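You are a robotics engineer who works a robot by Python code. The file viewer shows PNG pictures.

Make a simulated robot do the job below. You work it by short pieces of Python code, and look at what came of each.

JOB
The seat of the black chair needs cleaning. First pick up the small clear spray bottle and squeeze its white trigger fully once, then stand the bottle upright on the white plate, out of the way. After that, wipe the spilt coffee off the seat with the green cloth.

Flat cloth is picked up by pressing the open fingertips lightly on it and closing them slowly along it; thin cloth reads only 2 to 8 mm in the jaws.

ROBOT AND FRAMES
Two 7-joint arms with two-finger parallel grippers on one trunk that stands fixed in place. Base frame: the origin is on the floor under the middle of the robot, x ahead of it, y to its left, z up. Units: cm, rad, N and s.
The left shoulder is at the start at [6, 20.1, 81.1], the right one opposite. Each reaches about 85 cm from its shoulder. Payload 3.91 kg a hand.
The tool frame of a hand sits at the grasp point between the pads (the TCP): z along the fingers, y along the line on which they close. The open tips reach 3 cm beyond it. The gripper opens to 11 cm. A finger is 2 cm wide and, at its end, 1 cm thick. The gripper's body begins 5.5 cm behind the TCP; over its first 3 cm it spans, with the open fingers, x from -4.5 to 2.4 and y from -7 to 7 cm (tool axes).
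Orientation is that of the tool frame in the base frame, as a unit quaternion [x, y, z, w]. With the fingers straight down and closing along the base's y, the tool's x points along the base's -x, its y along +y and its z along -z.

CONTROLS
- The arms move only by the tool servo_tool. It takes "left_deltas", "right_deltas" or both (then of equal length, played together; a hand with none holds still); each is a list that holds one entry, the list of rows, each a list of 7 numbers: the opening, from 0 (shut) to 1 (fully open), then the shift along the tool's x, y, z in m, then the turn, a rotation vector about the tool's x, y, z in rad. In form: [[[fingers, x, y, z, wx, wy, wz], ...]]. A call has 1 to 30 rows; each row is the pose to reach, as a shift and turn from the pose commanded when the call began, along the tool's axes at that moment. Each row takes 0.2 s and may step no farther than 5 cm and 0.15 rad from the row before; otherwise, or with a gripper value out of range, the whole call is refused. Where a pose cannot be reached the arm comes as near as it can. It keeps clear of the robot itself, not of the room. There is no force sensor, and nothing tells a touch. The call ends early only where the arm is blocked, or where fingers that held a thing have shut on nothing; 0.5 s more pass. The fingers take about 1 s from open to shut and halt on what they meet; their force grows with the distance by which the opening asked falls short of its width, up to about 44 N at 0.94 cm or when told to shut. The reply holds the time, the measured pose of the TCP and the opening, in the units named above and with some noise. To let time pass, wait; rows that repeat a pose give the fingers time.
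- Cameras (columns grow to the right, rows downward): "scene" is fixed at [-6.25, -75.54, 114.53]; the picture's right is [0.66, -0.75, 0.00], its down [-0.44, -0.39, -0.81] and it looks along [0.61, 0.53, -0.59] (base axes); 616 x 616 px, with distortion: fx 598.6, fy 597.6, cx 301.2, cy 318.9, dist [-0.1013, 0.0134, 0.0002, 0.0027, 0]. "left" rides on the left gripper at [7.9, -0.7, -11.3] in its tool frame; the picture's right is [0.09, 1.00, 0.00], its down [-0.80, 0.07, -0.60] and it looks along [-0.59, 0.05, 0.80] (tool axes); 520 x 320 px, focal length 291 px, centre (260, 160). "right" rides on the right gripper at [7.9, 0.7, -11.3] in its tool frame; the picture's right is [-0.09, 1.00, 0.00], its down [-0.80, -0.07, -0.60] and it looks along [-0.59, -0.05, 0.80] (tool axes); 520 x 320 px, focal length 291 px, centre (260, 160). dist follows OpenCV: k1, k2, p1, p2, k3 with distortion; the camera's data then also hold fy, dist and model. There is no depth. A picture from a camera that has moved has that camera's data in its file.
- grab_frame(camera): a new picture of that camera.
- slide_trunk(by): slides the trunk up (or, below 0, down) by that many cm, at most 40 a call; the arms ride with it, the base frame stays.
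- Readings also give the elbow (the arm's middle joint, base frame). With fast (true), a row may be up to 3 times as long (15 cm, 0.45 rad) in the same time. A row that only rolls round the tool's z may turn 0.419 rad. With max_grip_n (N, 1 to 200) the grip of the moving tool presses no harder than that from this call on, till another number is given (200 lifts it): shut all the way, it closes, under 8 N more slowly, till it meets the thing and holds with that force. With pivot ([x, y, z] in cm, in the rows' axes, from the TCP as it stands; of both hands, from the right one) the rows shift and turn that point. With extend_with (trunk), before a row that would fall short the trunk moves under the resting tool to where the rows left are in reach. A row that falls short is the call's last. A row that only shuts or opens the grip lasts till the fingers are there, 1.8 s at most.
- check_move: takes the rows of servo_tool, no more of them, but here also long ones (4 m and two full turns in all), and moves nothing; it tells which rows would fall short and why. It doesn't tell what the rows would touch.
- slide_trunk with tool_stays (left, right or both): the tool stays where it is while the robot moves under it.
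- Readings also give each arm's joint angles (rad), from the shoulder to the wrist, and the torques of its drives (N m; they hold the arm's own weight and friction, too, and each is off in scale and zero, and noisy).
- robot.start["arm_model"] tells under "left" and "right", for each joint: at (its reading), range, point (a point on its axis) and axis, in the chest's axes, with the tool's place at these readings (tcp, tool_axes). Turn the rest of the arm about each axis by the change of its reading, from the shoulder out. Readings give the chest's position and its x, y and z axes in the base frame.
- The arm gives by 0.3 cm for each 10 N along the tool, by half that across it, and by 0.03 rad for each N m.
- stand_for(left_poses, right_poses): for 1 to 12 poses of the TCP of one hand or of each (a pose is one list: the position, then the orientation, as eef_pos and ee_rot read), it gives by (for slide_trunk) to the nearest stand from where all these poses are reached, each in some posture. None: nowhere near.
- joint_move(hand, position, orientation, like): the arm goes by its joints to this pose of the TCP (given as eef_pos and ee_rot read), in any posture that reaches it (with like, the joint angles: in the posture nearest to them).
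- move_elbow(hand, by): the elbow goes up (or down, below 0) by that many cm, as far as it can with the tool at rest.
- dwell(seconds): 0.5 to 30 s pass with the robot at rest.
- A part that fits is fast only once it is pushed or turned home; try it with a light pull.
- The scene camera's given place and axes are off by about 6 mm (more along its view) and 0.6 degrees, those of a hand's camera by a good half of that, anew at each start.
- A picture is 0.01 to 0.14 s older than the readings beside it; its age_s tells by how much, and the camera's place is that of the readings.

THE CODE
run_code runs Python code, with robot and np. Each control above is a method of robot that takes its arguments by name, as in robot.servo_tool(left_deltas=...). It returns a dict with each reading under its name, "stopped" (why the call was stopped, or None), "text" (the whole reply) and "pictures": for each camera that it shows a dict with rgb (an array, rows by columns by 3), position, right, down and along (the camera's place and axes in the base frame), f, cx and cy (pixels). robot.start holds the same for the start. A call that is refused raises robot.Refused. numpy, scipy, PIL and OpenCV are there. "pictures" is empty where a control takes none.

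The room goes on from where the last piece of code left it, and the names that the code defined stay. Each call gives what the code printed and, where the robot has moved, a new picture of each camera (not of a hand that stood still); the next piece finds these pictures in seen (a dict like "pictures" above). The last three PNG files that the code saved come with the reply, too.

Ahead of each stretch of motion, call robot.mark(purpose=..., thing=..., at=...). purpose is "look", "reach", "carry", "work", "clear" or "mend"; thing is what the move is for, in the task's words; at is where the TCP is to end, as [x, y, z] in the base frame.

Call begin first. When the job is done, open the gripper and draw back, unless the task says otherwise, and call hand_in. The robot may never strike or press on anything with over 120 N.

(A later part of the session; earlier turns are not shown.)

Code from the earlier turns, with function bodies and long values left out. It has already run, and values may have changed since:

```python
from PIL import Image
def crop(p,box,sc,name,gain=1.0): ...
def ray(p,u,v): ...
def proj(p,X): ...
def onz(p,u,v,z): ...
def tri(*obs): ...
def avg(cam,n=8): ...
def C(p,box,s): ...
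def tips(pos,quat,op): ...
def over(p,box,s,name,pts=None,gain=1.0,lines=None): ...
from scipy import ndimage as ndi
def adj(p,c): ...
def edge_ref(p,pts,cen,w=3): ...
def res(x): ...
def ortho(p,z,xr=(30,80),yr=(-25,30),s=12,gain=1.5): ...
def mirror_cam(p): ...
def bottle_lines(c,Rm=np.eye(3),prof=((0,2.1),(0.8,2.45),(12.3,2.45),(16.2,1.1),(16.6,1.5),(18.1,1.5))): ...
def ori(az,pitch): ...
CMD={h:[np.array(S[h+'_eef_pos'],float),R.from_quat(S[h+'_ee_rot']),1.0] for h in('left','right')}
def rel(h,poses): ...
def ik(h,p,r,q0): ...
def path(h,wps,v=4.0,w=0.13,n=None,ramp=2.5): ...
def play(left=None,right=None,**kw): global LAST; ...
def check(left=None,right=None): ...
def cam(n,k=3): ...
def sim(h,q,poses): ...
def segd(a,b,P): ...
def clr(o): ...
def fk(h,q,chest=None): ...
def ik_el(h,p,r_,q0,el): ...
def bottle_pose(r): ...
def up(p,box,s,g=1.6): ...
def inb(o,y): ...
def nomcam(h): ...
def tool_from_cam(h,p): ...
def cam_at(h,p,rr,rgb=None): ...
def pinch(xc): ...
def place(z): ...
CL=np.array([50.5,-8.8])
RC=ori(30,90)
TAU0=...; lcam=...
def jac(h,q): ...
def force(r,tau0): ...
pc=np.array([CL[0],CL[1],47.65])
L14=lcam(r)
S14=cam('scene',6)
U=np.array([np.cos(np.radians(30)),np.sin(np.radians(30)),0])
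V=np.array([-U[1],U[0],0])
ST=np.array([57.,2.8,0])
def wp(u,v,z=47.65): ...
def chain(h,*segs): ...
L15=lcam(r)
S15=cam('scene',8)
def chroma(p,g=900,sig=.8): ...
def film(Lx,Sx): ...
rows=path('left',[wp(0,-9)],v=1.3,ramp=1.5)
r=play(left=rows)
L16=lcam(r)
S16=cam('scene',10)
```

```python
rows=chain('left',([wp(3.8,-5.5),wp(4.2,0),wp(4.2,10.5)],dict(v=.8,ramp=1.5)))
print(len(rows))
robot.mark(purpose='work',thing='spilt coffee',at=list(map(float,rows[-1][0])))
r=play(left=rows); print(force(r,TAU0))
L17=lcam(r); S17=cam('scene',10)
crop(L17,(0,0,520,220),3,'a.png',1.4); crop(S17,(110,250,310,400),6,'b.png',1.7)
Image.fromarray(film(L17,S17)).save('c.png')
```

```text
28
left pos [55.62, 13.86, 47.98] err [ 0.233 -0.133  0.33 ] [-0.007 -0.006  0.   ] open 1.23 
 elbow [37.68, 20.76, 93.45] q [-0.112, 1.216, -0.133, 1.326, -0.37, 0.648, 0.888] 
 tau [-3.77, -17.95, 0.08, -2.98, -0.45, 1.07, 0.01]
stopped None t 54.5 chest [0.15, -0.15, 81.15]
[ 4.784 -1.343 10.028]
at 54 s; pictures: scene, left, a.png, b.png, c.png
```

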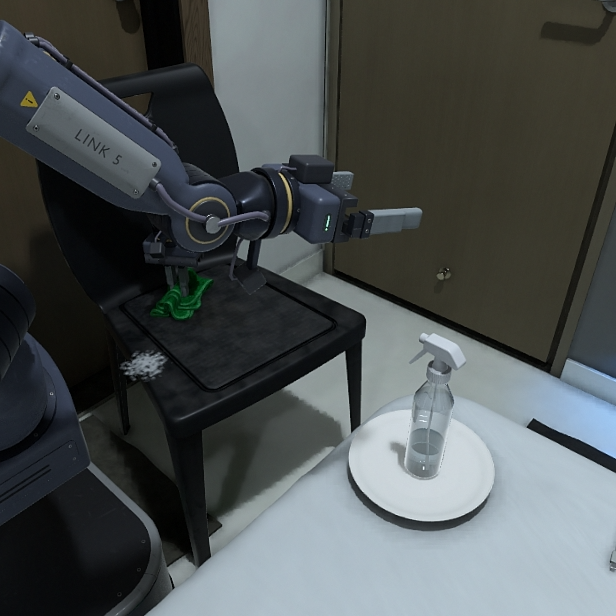

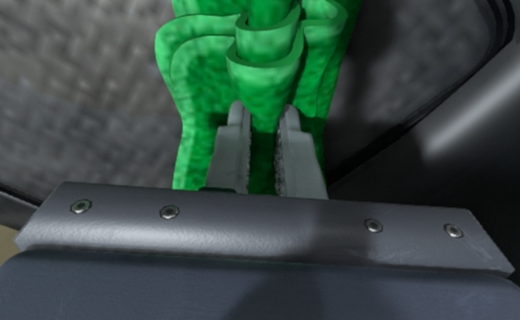

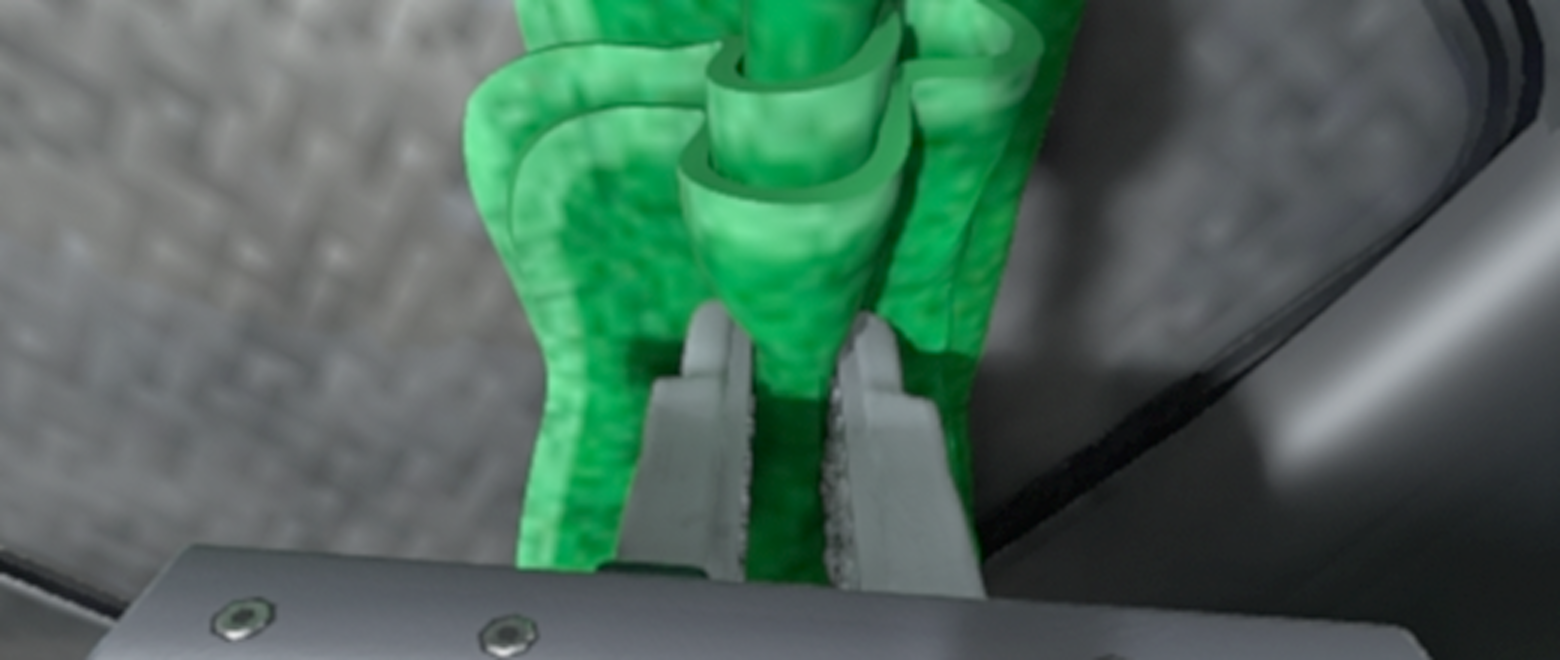

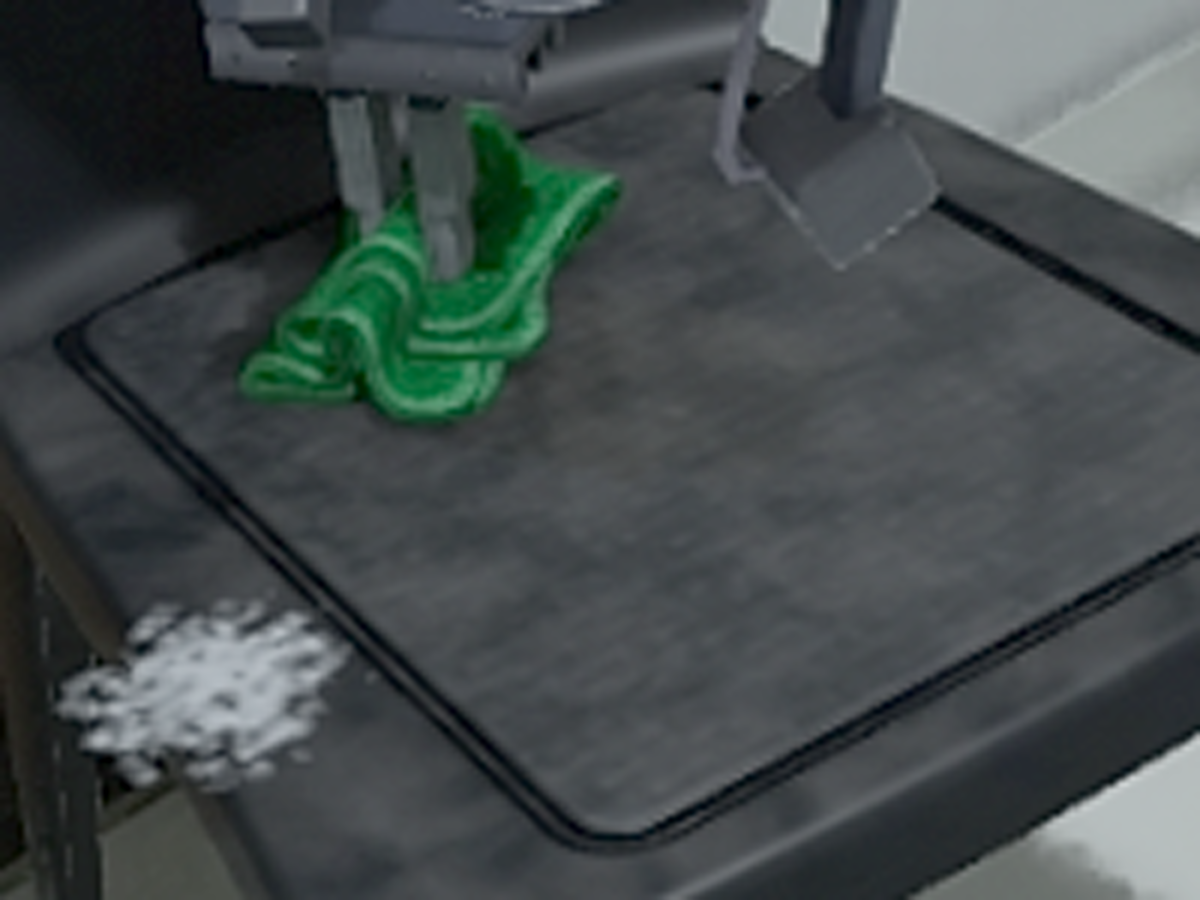

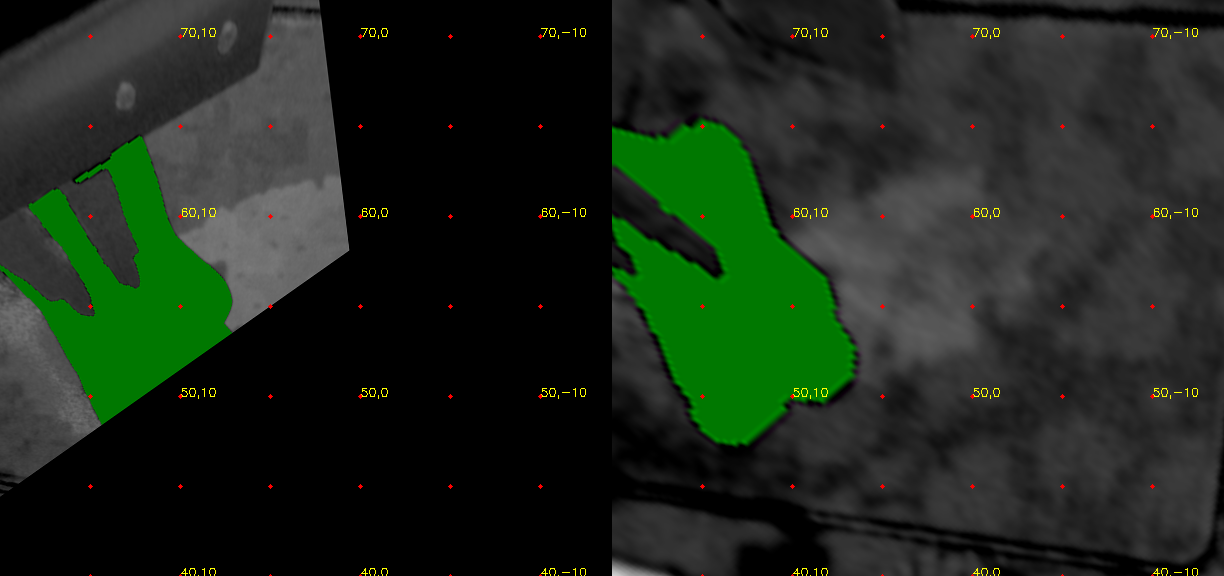

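```python
def tint(p,x_,y_,rad=1.2):
    g=np.array([[x_+a,y_+b_,43.9] for a in np.linspace(-rad,rad,9) for b_ in np.linspace(-rad,rad,9)]); uv=proj(p,g)
    im=p['rgb'].astype(float); c=[ndi.map_coordinates(im[...,k],[uv[:,1],uv[:,0]],order=1).mean() for k in range(3)]
    return round(1000*(c[0]-c[2])/(c[0]+c[2]+1e-6))
rows=chain('left',([wp(0,11),wp(-3.2,8.5),wp(-3.5,0),wp(-3.2,-7),wp(-1.2,-8.5),wp(.5,-7),wp(.5,0),wp(.5,10.5)],dict(v=1.2,ramp=1.5)))
print(len(rows))
robot.mark(purpose='work',thing='spilt coffee',at=list(map(float,rows[-1][0])))
k=int(np.argmin([(p[0]-ST)@V for p in rows]))+1
r=play(left=rows[:k]); L18=lcam(r); S18=cam('scene',6)
if r['stopped'] is None: r=play(left=rows[k:])
print(force(r,TAU0))
L19=lcam(r); S19=cam('scene',10)
for Lx,Sx in((L15,S15),(L17,S17),(L19,S19)): print([tint(Lx,*a) for a in[(59,4),(57.5,5),(64,5)]],[tint(Sx,*a) for a in[(59,4),(54,2),(58,-2),(64,5),(50,-3)]])
crop(L19,(0,0,520,220),3,'a.png',1.4); crop(S19,(110,250,310,400),6,'b.png',1.7)
Image.fromarray(np.vstack([film(L18,S18),film(L19,S19)])).save('c.png')
```

```text
40
left pos [60.2, -5.12, 48.02] err [-0.159 -0.036  0.37 ] [-0.002  0.006  0.002] open 1.22 
 elbow [37.42, 8.31, 85.28] q [-0.38, 1.578, -0.106, 0.7, -0.257, 1.012, 1.052] 
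 tau [-4.53, -21.82, 0.5, -6.98, -0.5, -1.09, 0.01]
stopped None t 59.4 chest [0.12, -0.17, 81.15]
left pos [52.24, 11.95, 48.12] err [ 0.057 -0.193  0.47 ] [-0.004 -0.007  0.002] open 1.22 
 elbow [36.7, 18.9, 94.92] q [-0.182, 1.19, -0.169, 1.461, -0.356, 0.555, 0.949] 
 tau [-2.79, -17.34, -0.21, -1.82, -0.48, 0.98, 0.0]
stopped None t 63.3 chest [-0.02, -0.02, 81.13]
[ 6.33  -2.832 11.396]
[29, 31, -66] [-30, -3, -44, -95, -94]
[-1, 1, -40] [-43, -32, -58, -95, -92]
[-19, -17, -56] [-62, -54, -75, -96, -90]
at 63 s; pictures: scene, left, a.png, b.png, c.png
```

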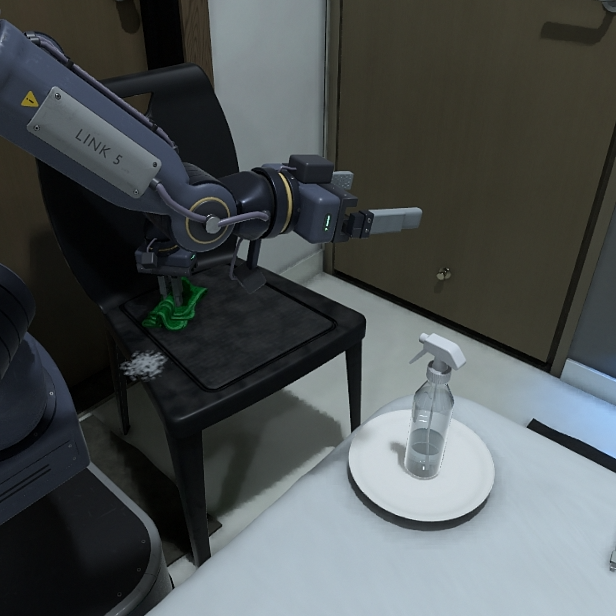

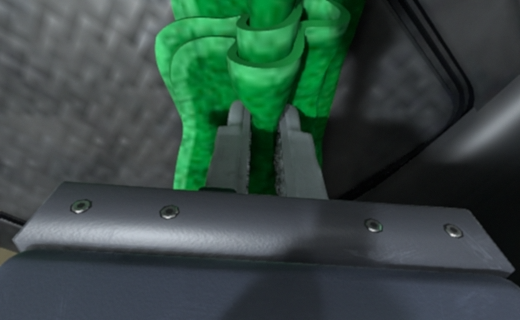

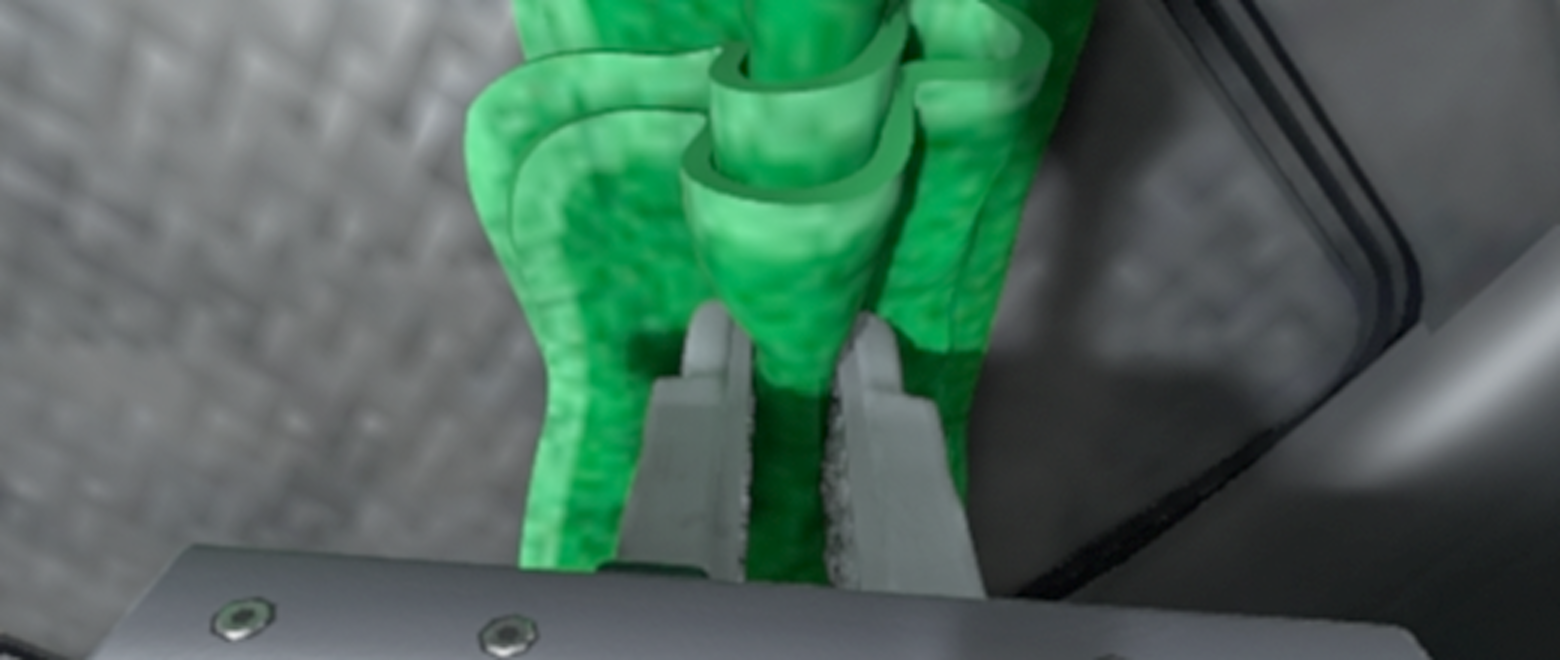

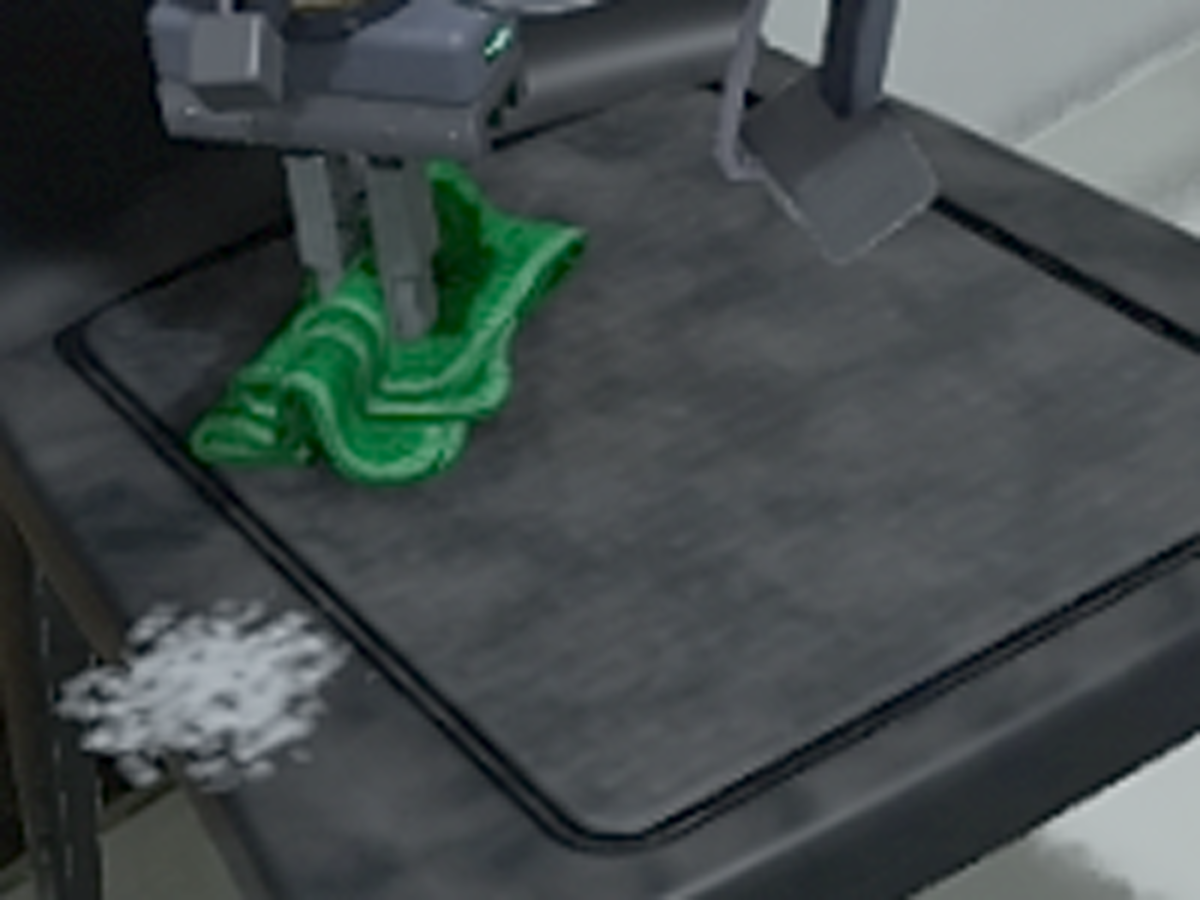

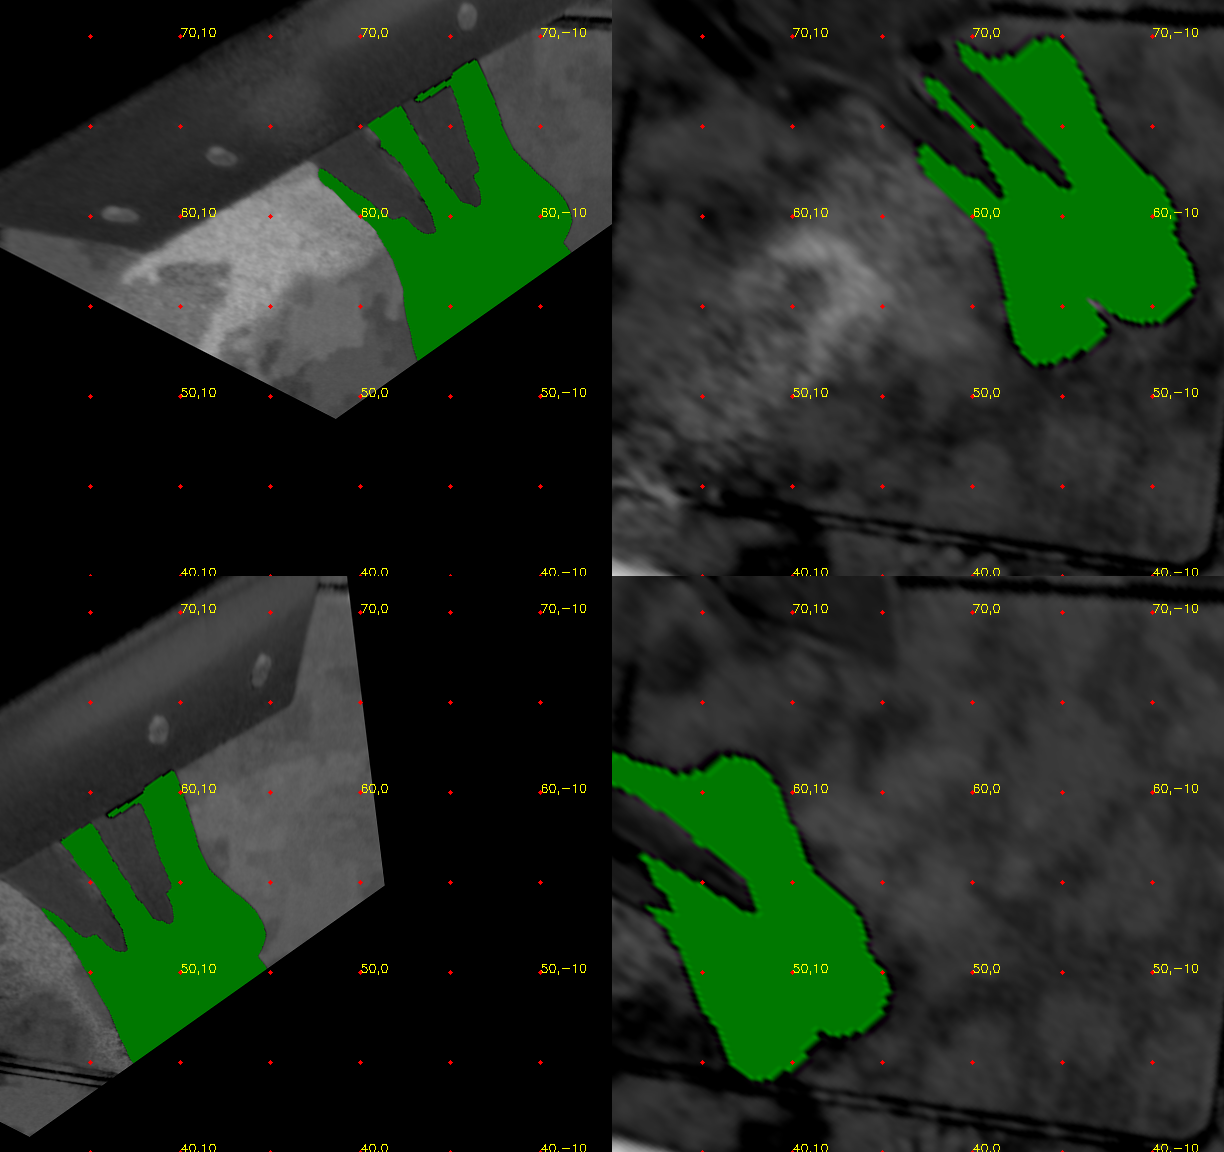

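```python
def xy(x_,y_,z=47.65): return (np.array([x_,y_,z]),RC,0.)
rows=path('left',[xy(46,11.5,48.0),xy(41,8.5,47.75),xy(39,2),xy(38.3,-3),xy(39.5,-7.5,47.8)],v=1.4,ramp=1.5)
o=sim('left',r['left_joint angles'],rows); print(len(rows),clr(o),o[-1][0],o[-1][2][3],min(k[0][5] for k in o))
c=check(left=rows)
if clr(o)>10 and 'every row' in c['text']:
    robot.mark(purpose='work',thing='seat of the black chair',at=list(map(float,rows[-1][0])))
    r=play(left=rows); print(force(r,TAU0))
    L20=lcam(r); S20=cam('scene',10)
    print([tint(S20,*a) for a in[(59,4),(54,2),(58,-2),(64,5),(50,-3)]])
    crop(L20,(0,0,520,220),3,'a.png',1.4); crop(S20,(100,260,300,420),6,'b.png',1.7)
    Image.fromarray(film(L20,S20)).save('c.png')
```

```text
22 13.0 [-0.724  1.328 -0.193  1.595 -0.201  0.45   1.372] [30.538  2.668 96.401] 0.2601157877731988
every row is in reach
left pos [39.57, -7.37, 48.07] err [0.07 0.13 0.27] [0.004 0.001 0.002] open 1.22 
 elbow [30.7, 2.77, 96.72] q [-0.724, 1.309, -0.192, 1.611, -0.215, 0.454, 1.382] 
 tau [-4.79, -18.87, 1.87, -5.4, 0.28, -0.68, 0.04]
stopped None t 68.0 chest [0.06, -0.16, 81.01]
[-0.024  1.435 13.338]
[-66, -155, -81, -92, -93]
at 68 s; pictures: scene, left, a.png, b.png, c.png
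```

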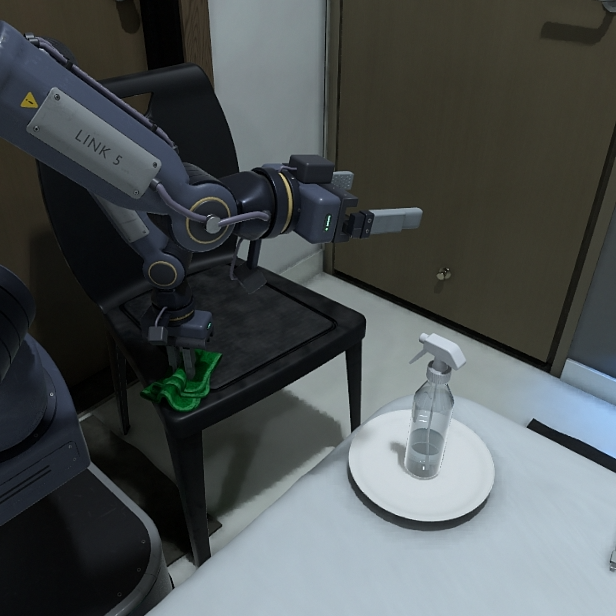

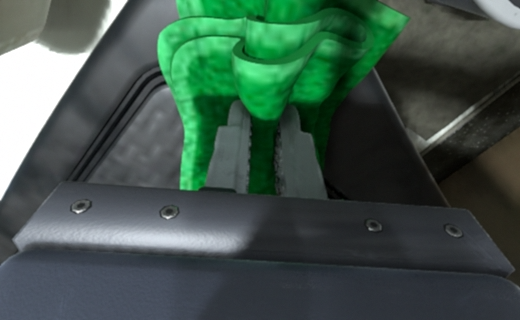

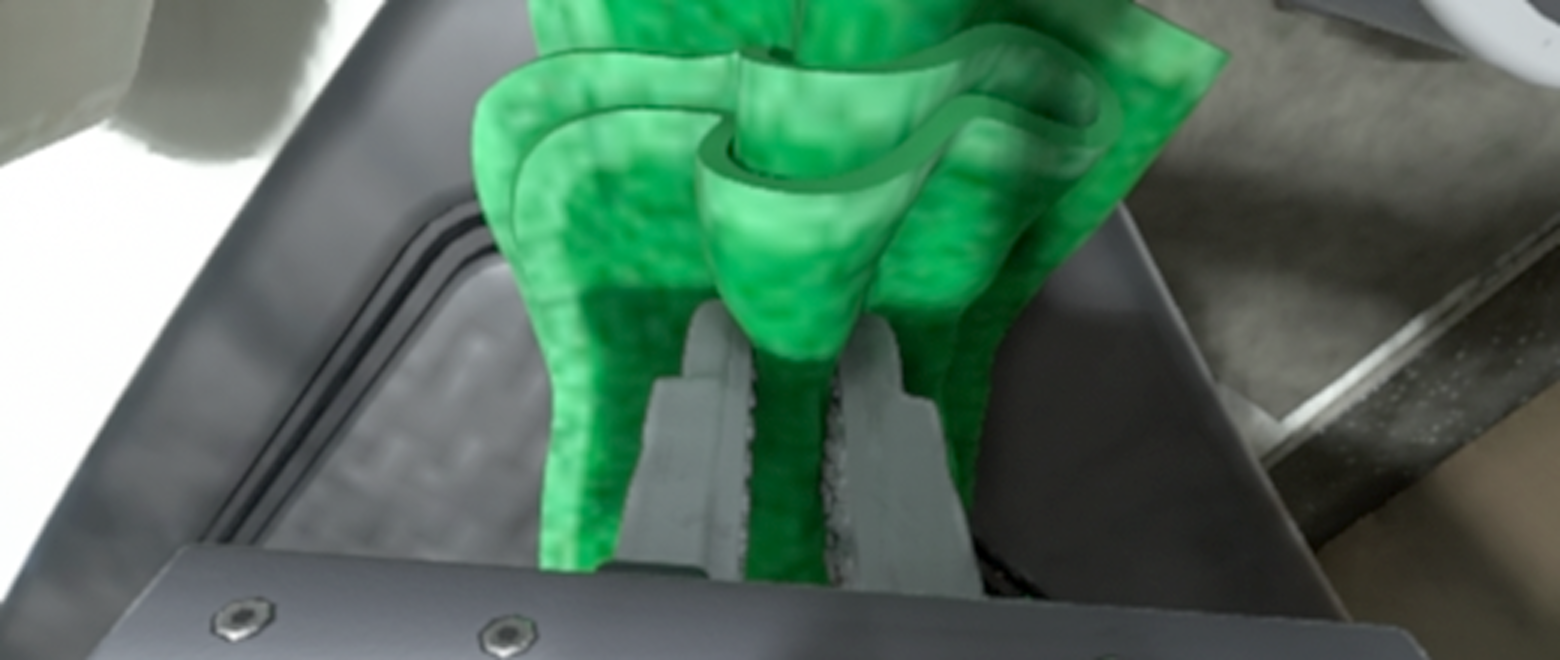

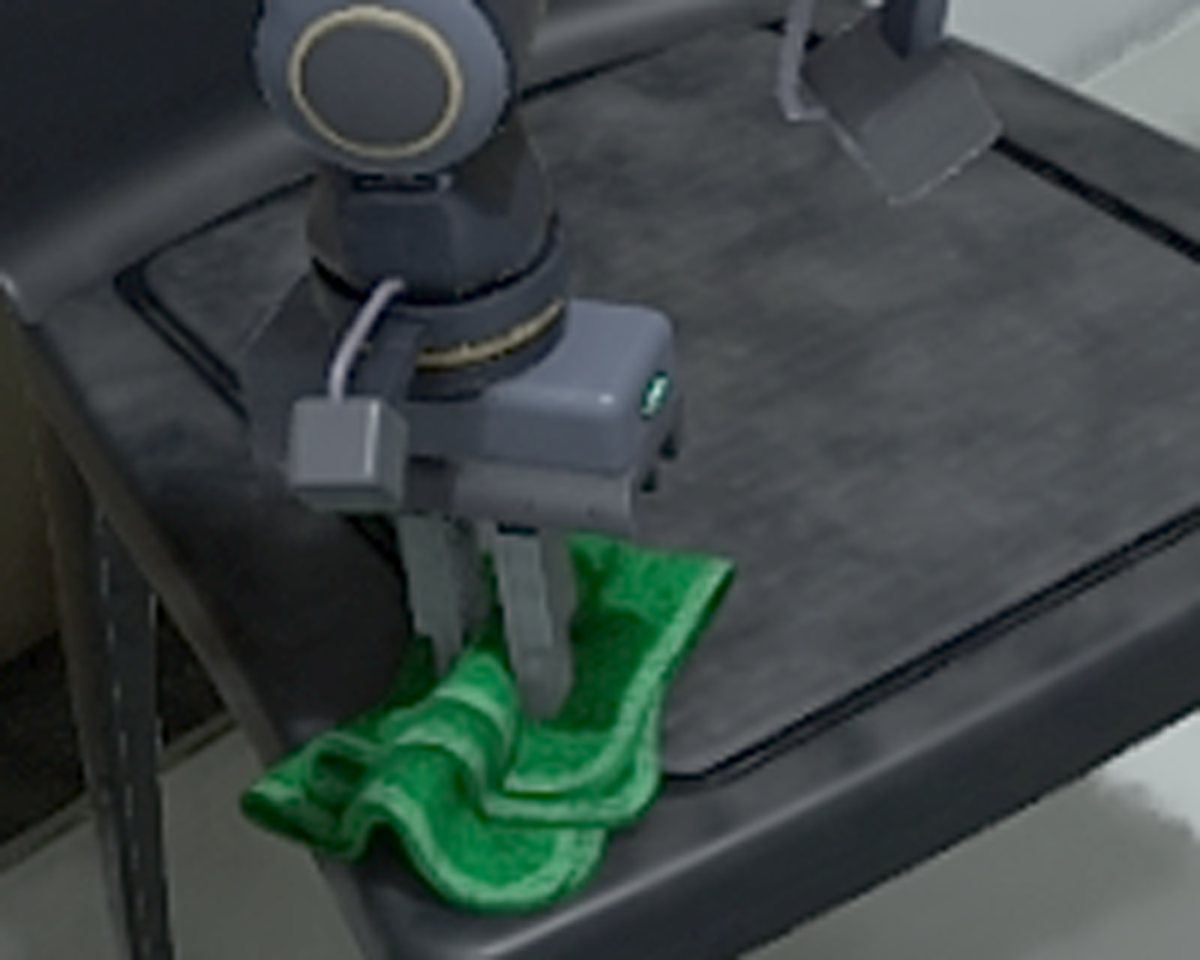

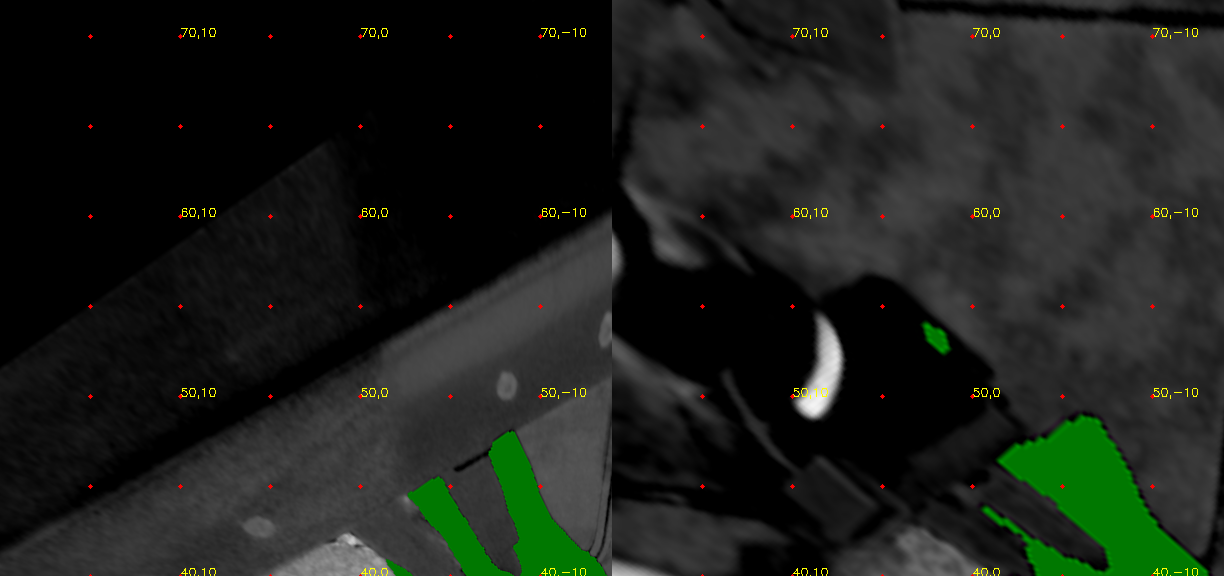

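```python
pts_=[(59,4),(60,1),(57,1),(58,-2),(64,5),(55,-8)]
print([tint(S20,*a) for a in pts_])
r=robot.dwell(seconds=10)
S21=cam('scene',10); print(r['time'],[tint(S21,*a) for a in pts_])
Image.fromarray(np.hstack([ortho(chroma(p,900),43.9,(45,70),(-12,16),s=20,gain=1.8) for p in (S20,S21)])).save('a.png')
```

```text
[-66, -75, -78, -81, -92, -68]
78.0 [-75, -81, -85, -88, -91, -70]
at 78 s; pictures: scene, a.png
```

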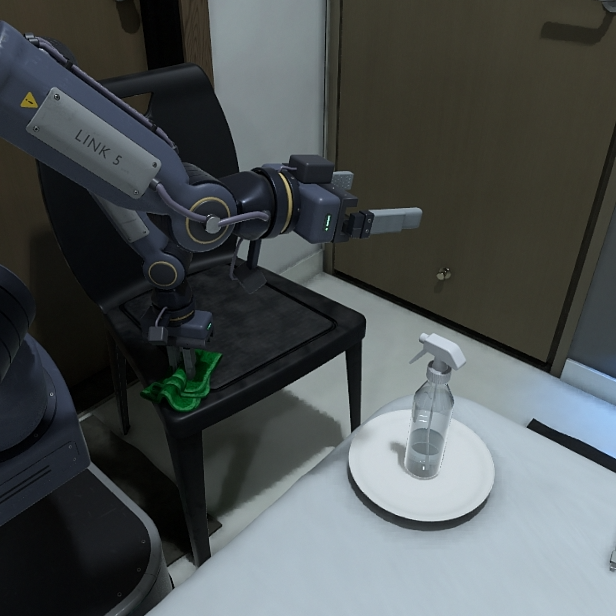

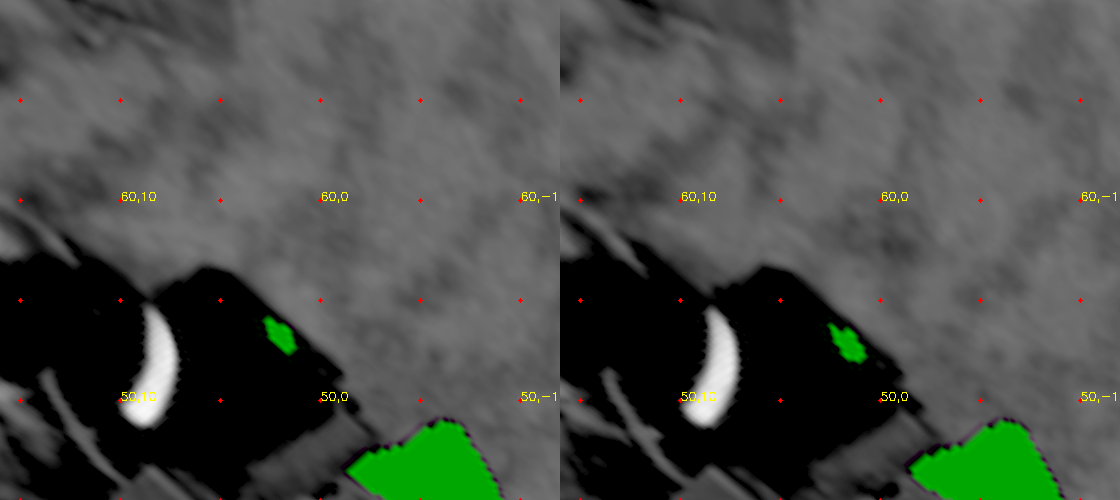

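```python
rows=path('left',[xy(42,-7.8,49.3),xy(48,-8.5,49.3),xy(50.7,-8.5,47.95)],v=2.2,ramp=2)
robot.mark(purpose='carry',thing='green cloth',at=list(map(float,rows[-1][0])))
r=play(left=rows)
if r['stopped'] is None:
    pe=np.array([50.7,-8.5,47.95])
    rows=[(pe,RC,w_/11) for w_ in (2.2,3.4,4.6,5.8,6.8)]+[(pe+[0,0,.2],RC,6.8/11),(pe+[0,0,.7],RC,6.8/11)]
    sv=CMD['left']; CMD['left']=list(rows[-1]); rows+=path('left',[(pe+[0,0,5],RC,.7),([47,-5,68],RC,1.0)],v=3.5); CMD['left']=sv
    robot.mark(purpose='clear',thing='green cloth',at=[47,-5,68])
    r=play(left=rows)
L22=lcam(r,6); S22=cam('scene',10)
crop(L22,(0,0,520,220),3,'a.png',1.5); crop(S22,(90,250,370,440),4,'b.png',1.7)
Image.fromarray(np.vstack([film(L22,S22),np.hstack([ortho(p,43.9,(40,72),(-14,20),s=18,gain=1.8) for p in (L22,S22)])])).save('c.png')
```

```text
left pos [50.6, -8.49, 48.1] err [-0.1   0.01  0.15] [-0.001  0.002  0.002] open 1.22 
 elbow [34.31, 4.85, 91.74] q [-0.56, 1.429, -0.161, 1.161, -0.209, 0.745, 1.216] 
 tau [-4.49, -22.49, 0.83, -7.25, -0.28, -0.44, -0.01]
stopped None t 79.8 chest [0.09, -0.16, 81.02]
left pos [46.87, -5.07, 68.04] err [-0.13 -0.07  0.04] [-0.     0.     0.002] open 11.0 
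 elbow [27.27, 11.52, 106.18] q [-0.665, 0.915, -0.148, 1.461, -0.215, 0.972, 1.227] 
 tau [-4.6, -18.92, 1.62, -8.58, 0.14, 0.12, 0.04]
stopped None t 93.8 chest [0.09, -0.14, 81.16]
at 94 s; pictures: scene, left, a.png, b.png, c.png
```

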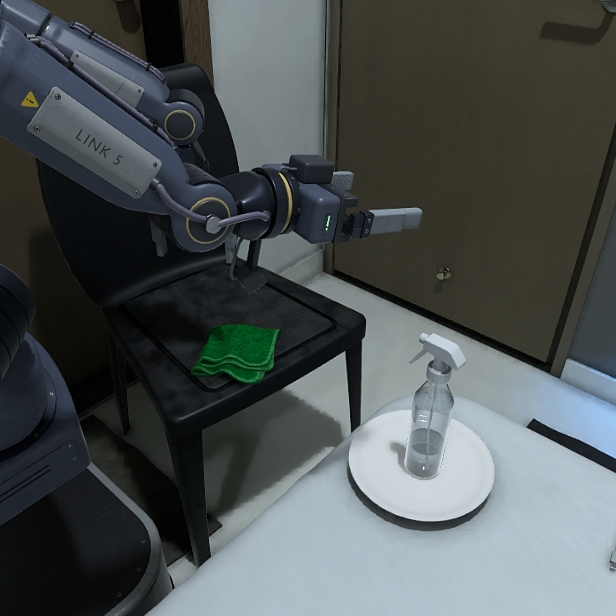

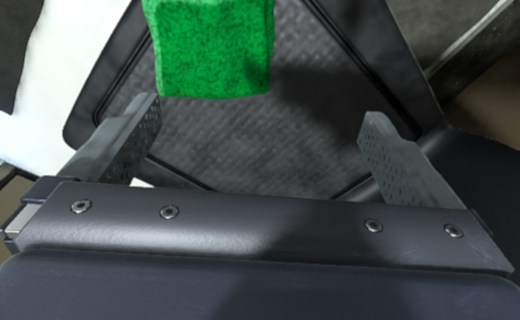

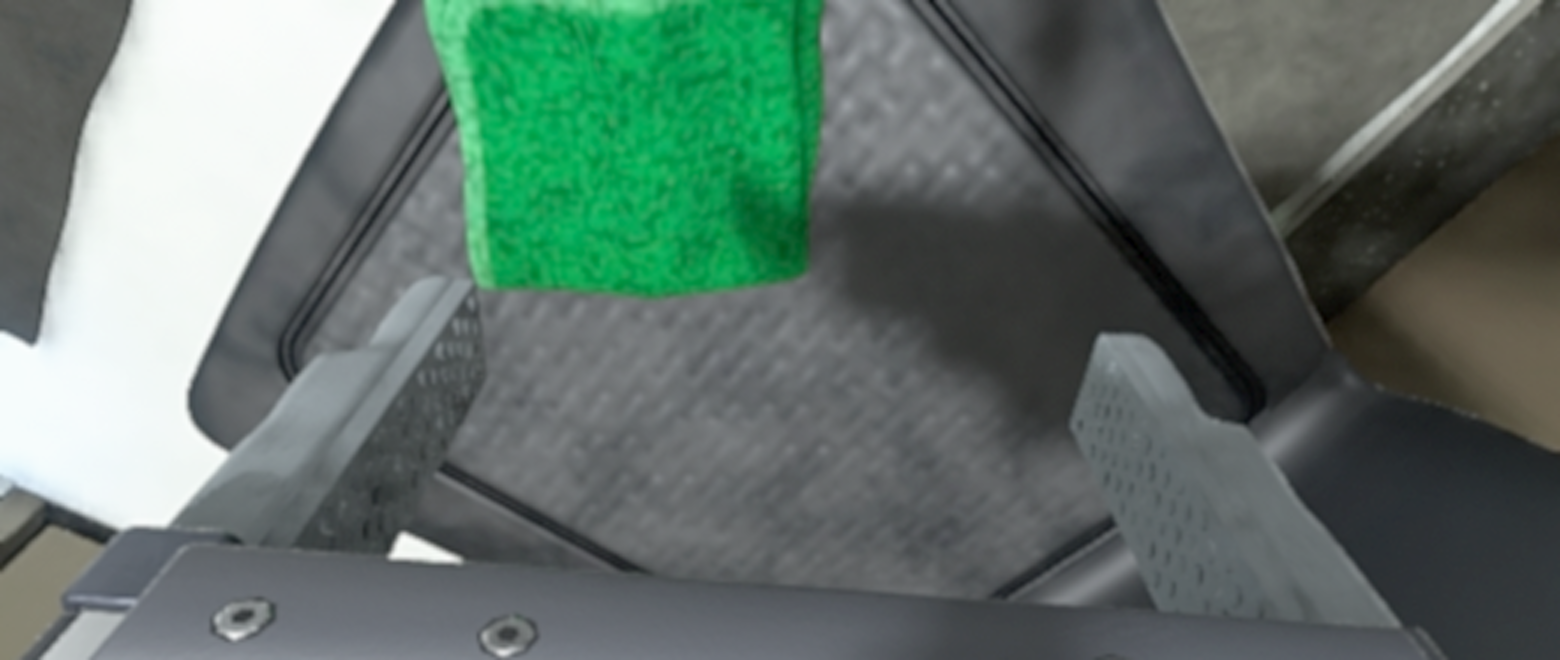

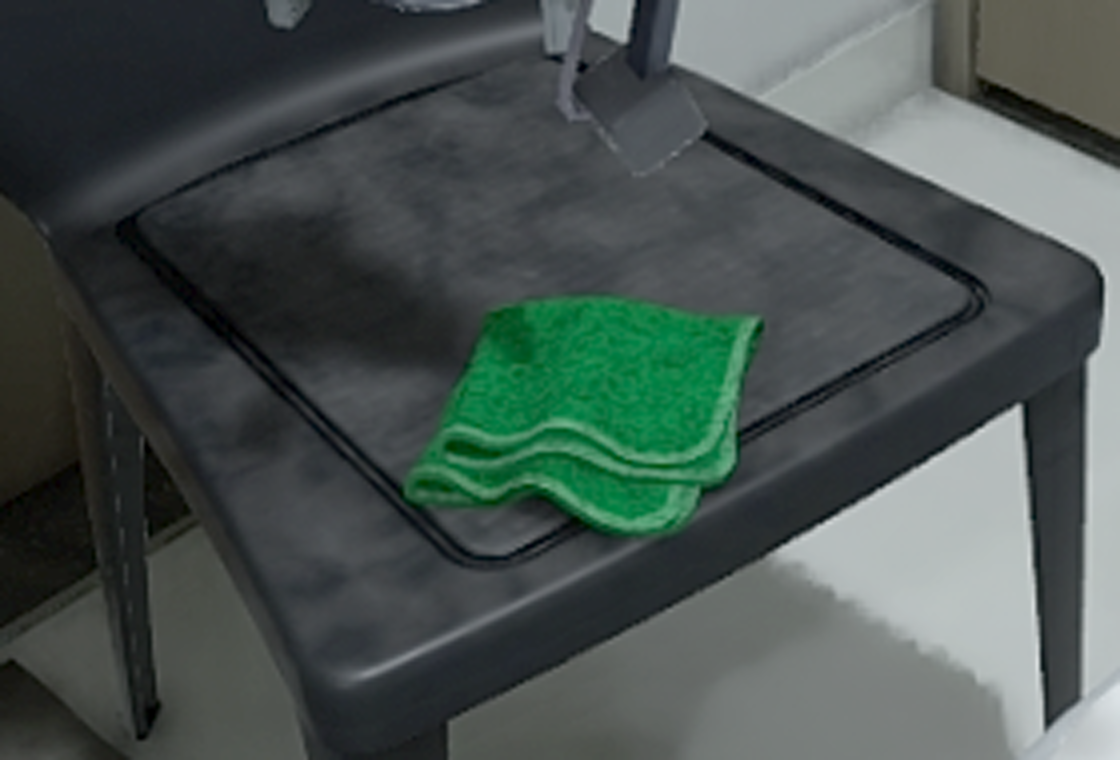

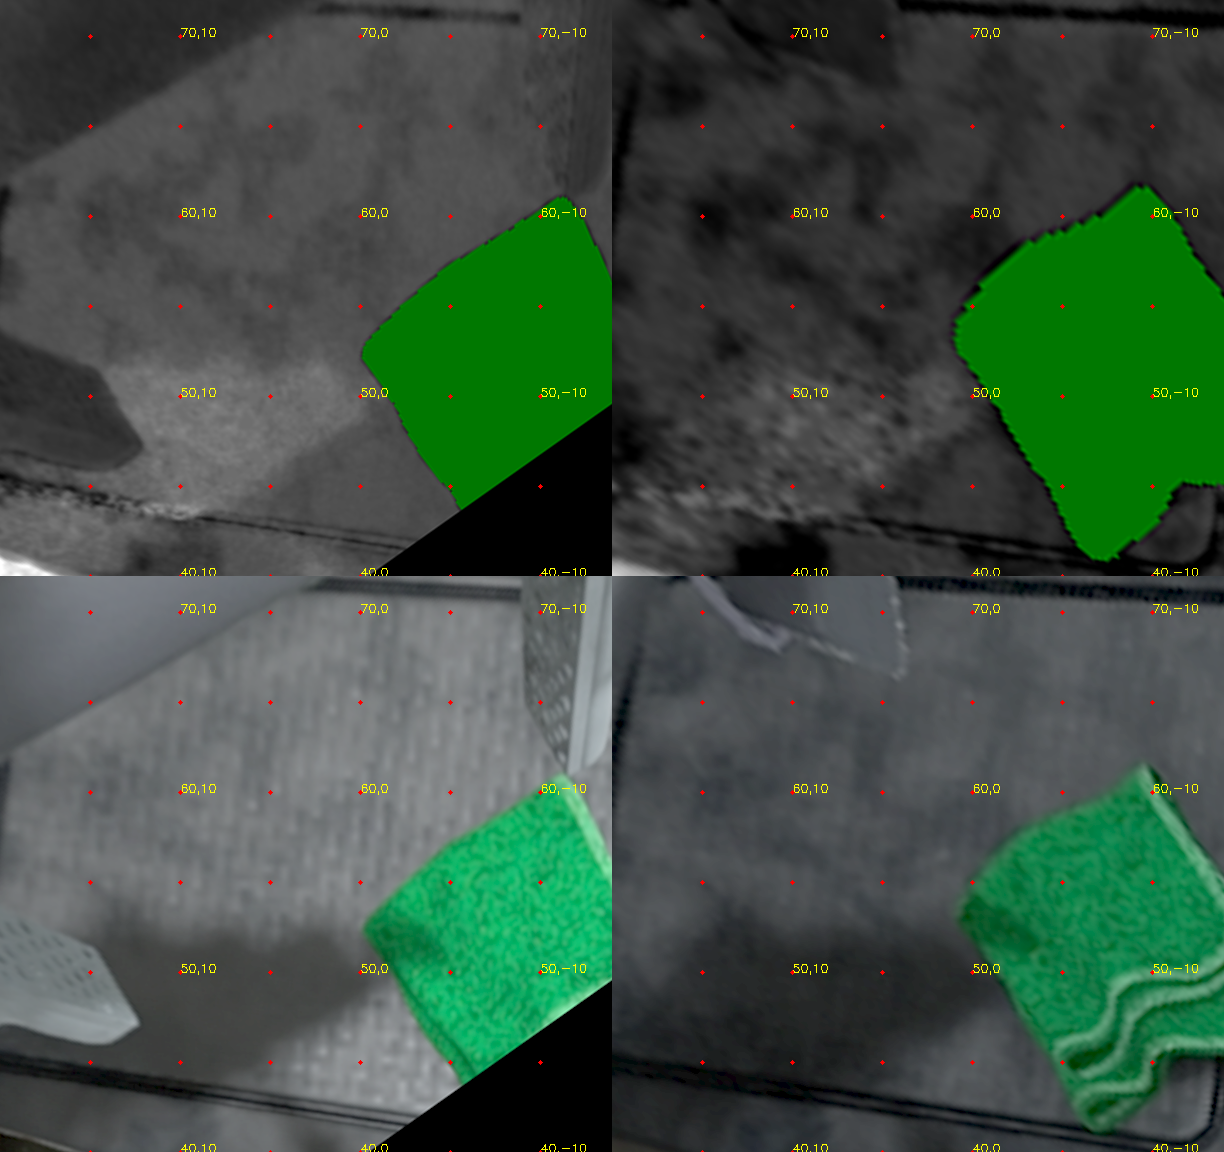

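Request:
hand_in()

```text
Handed in.
```

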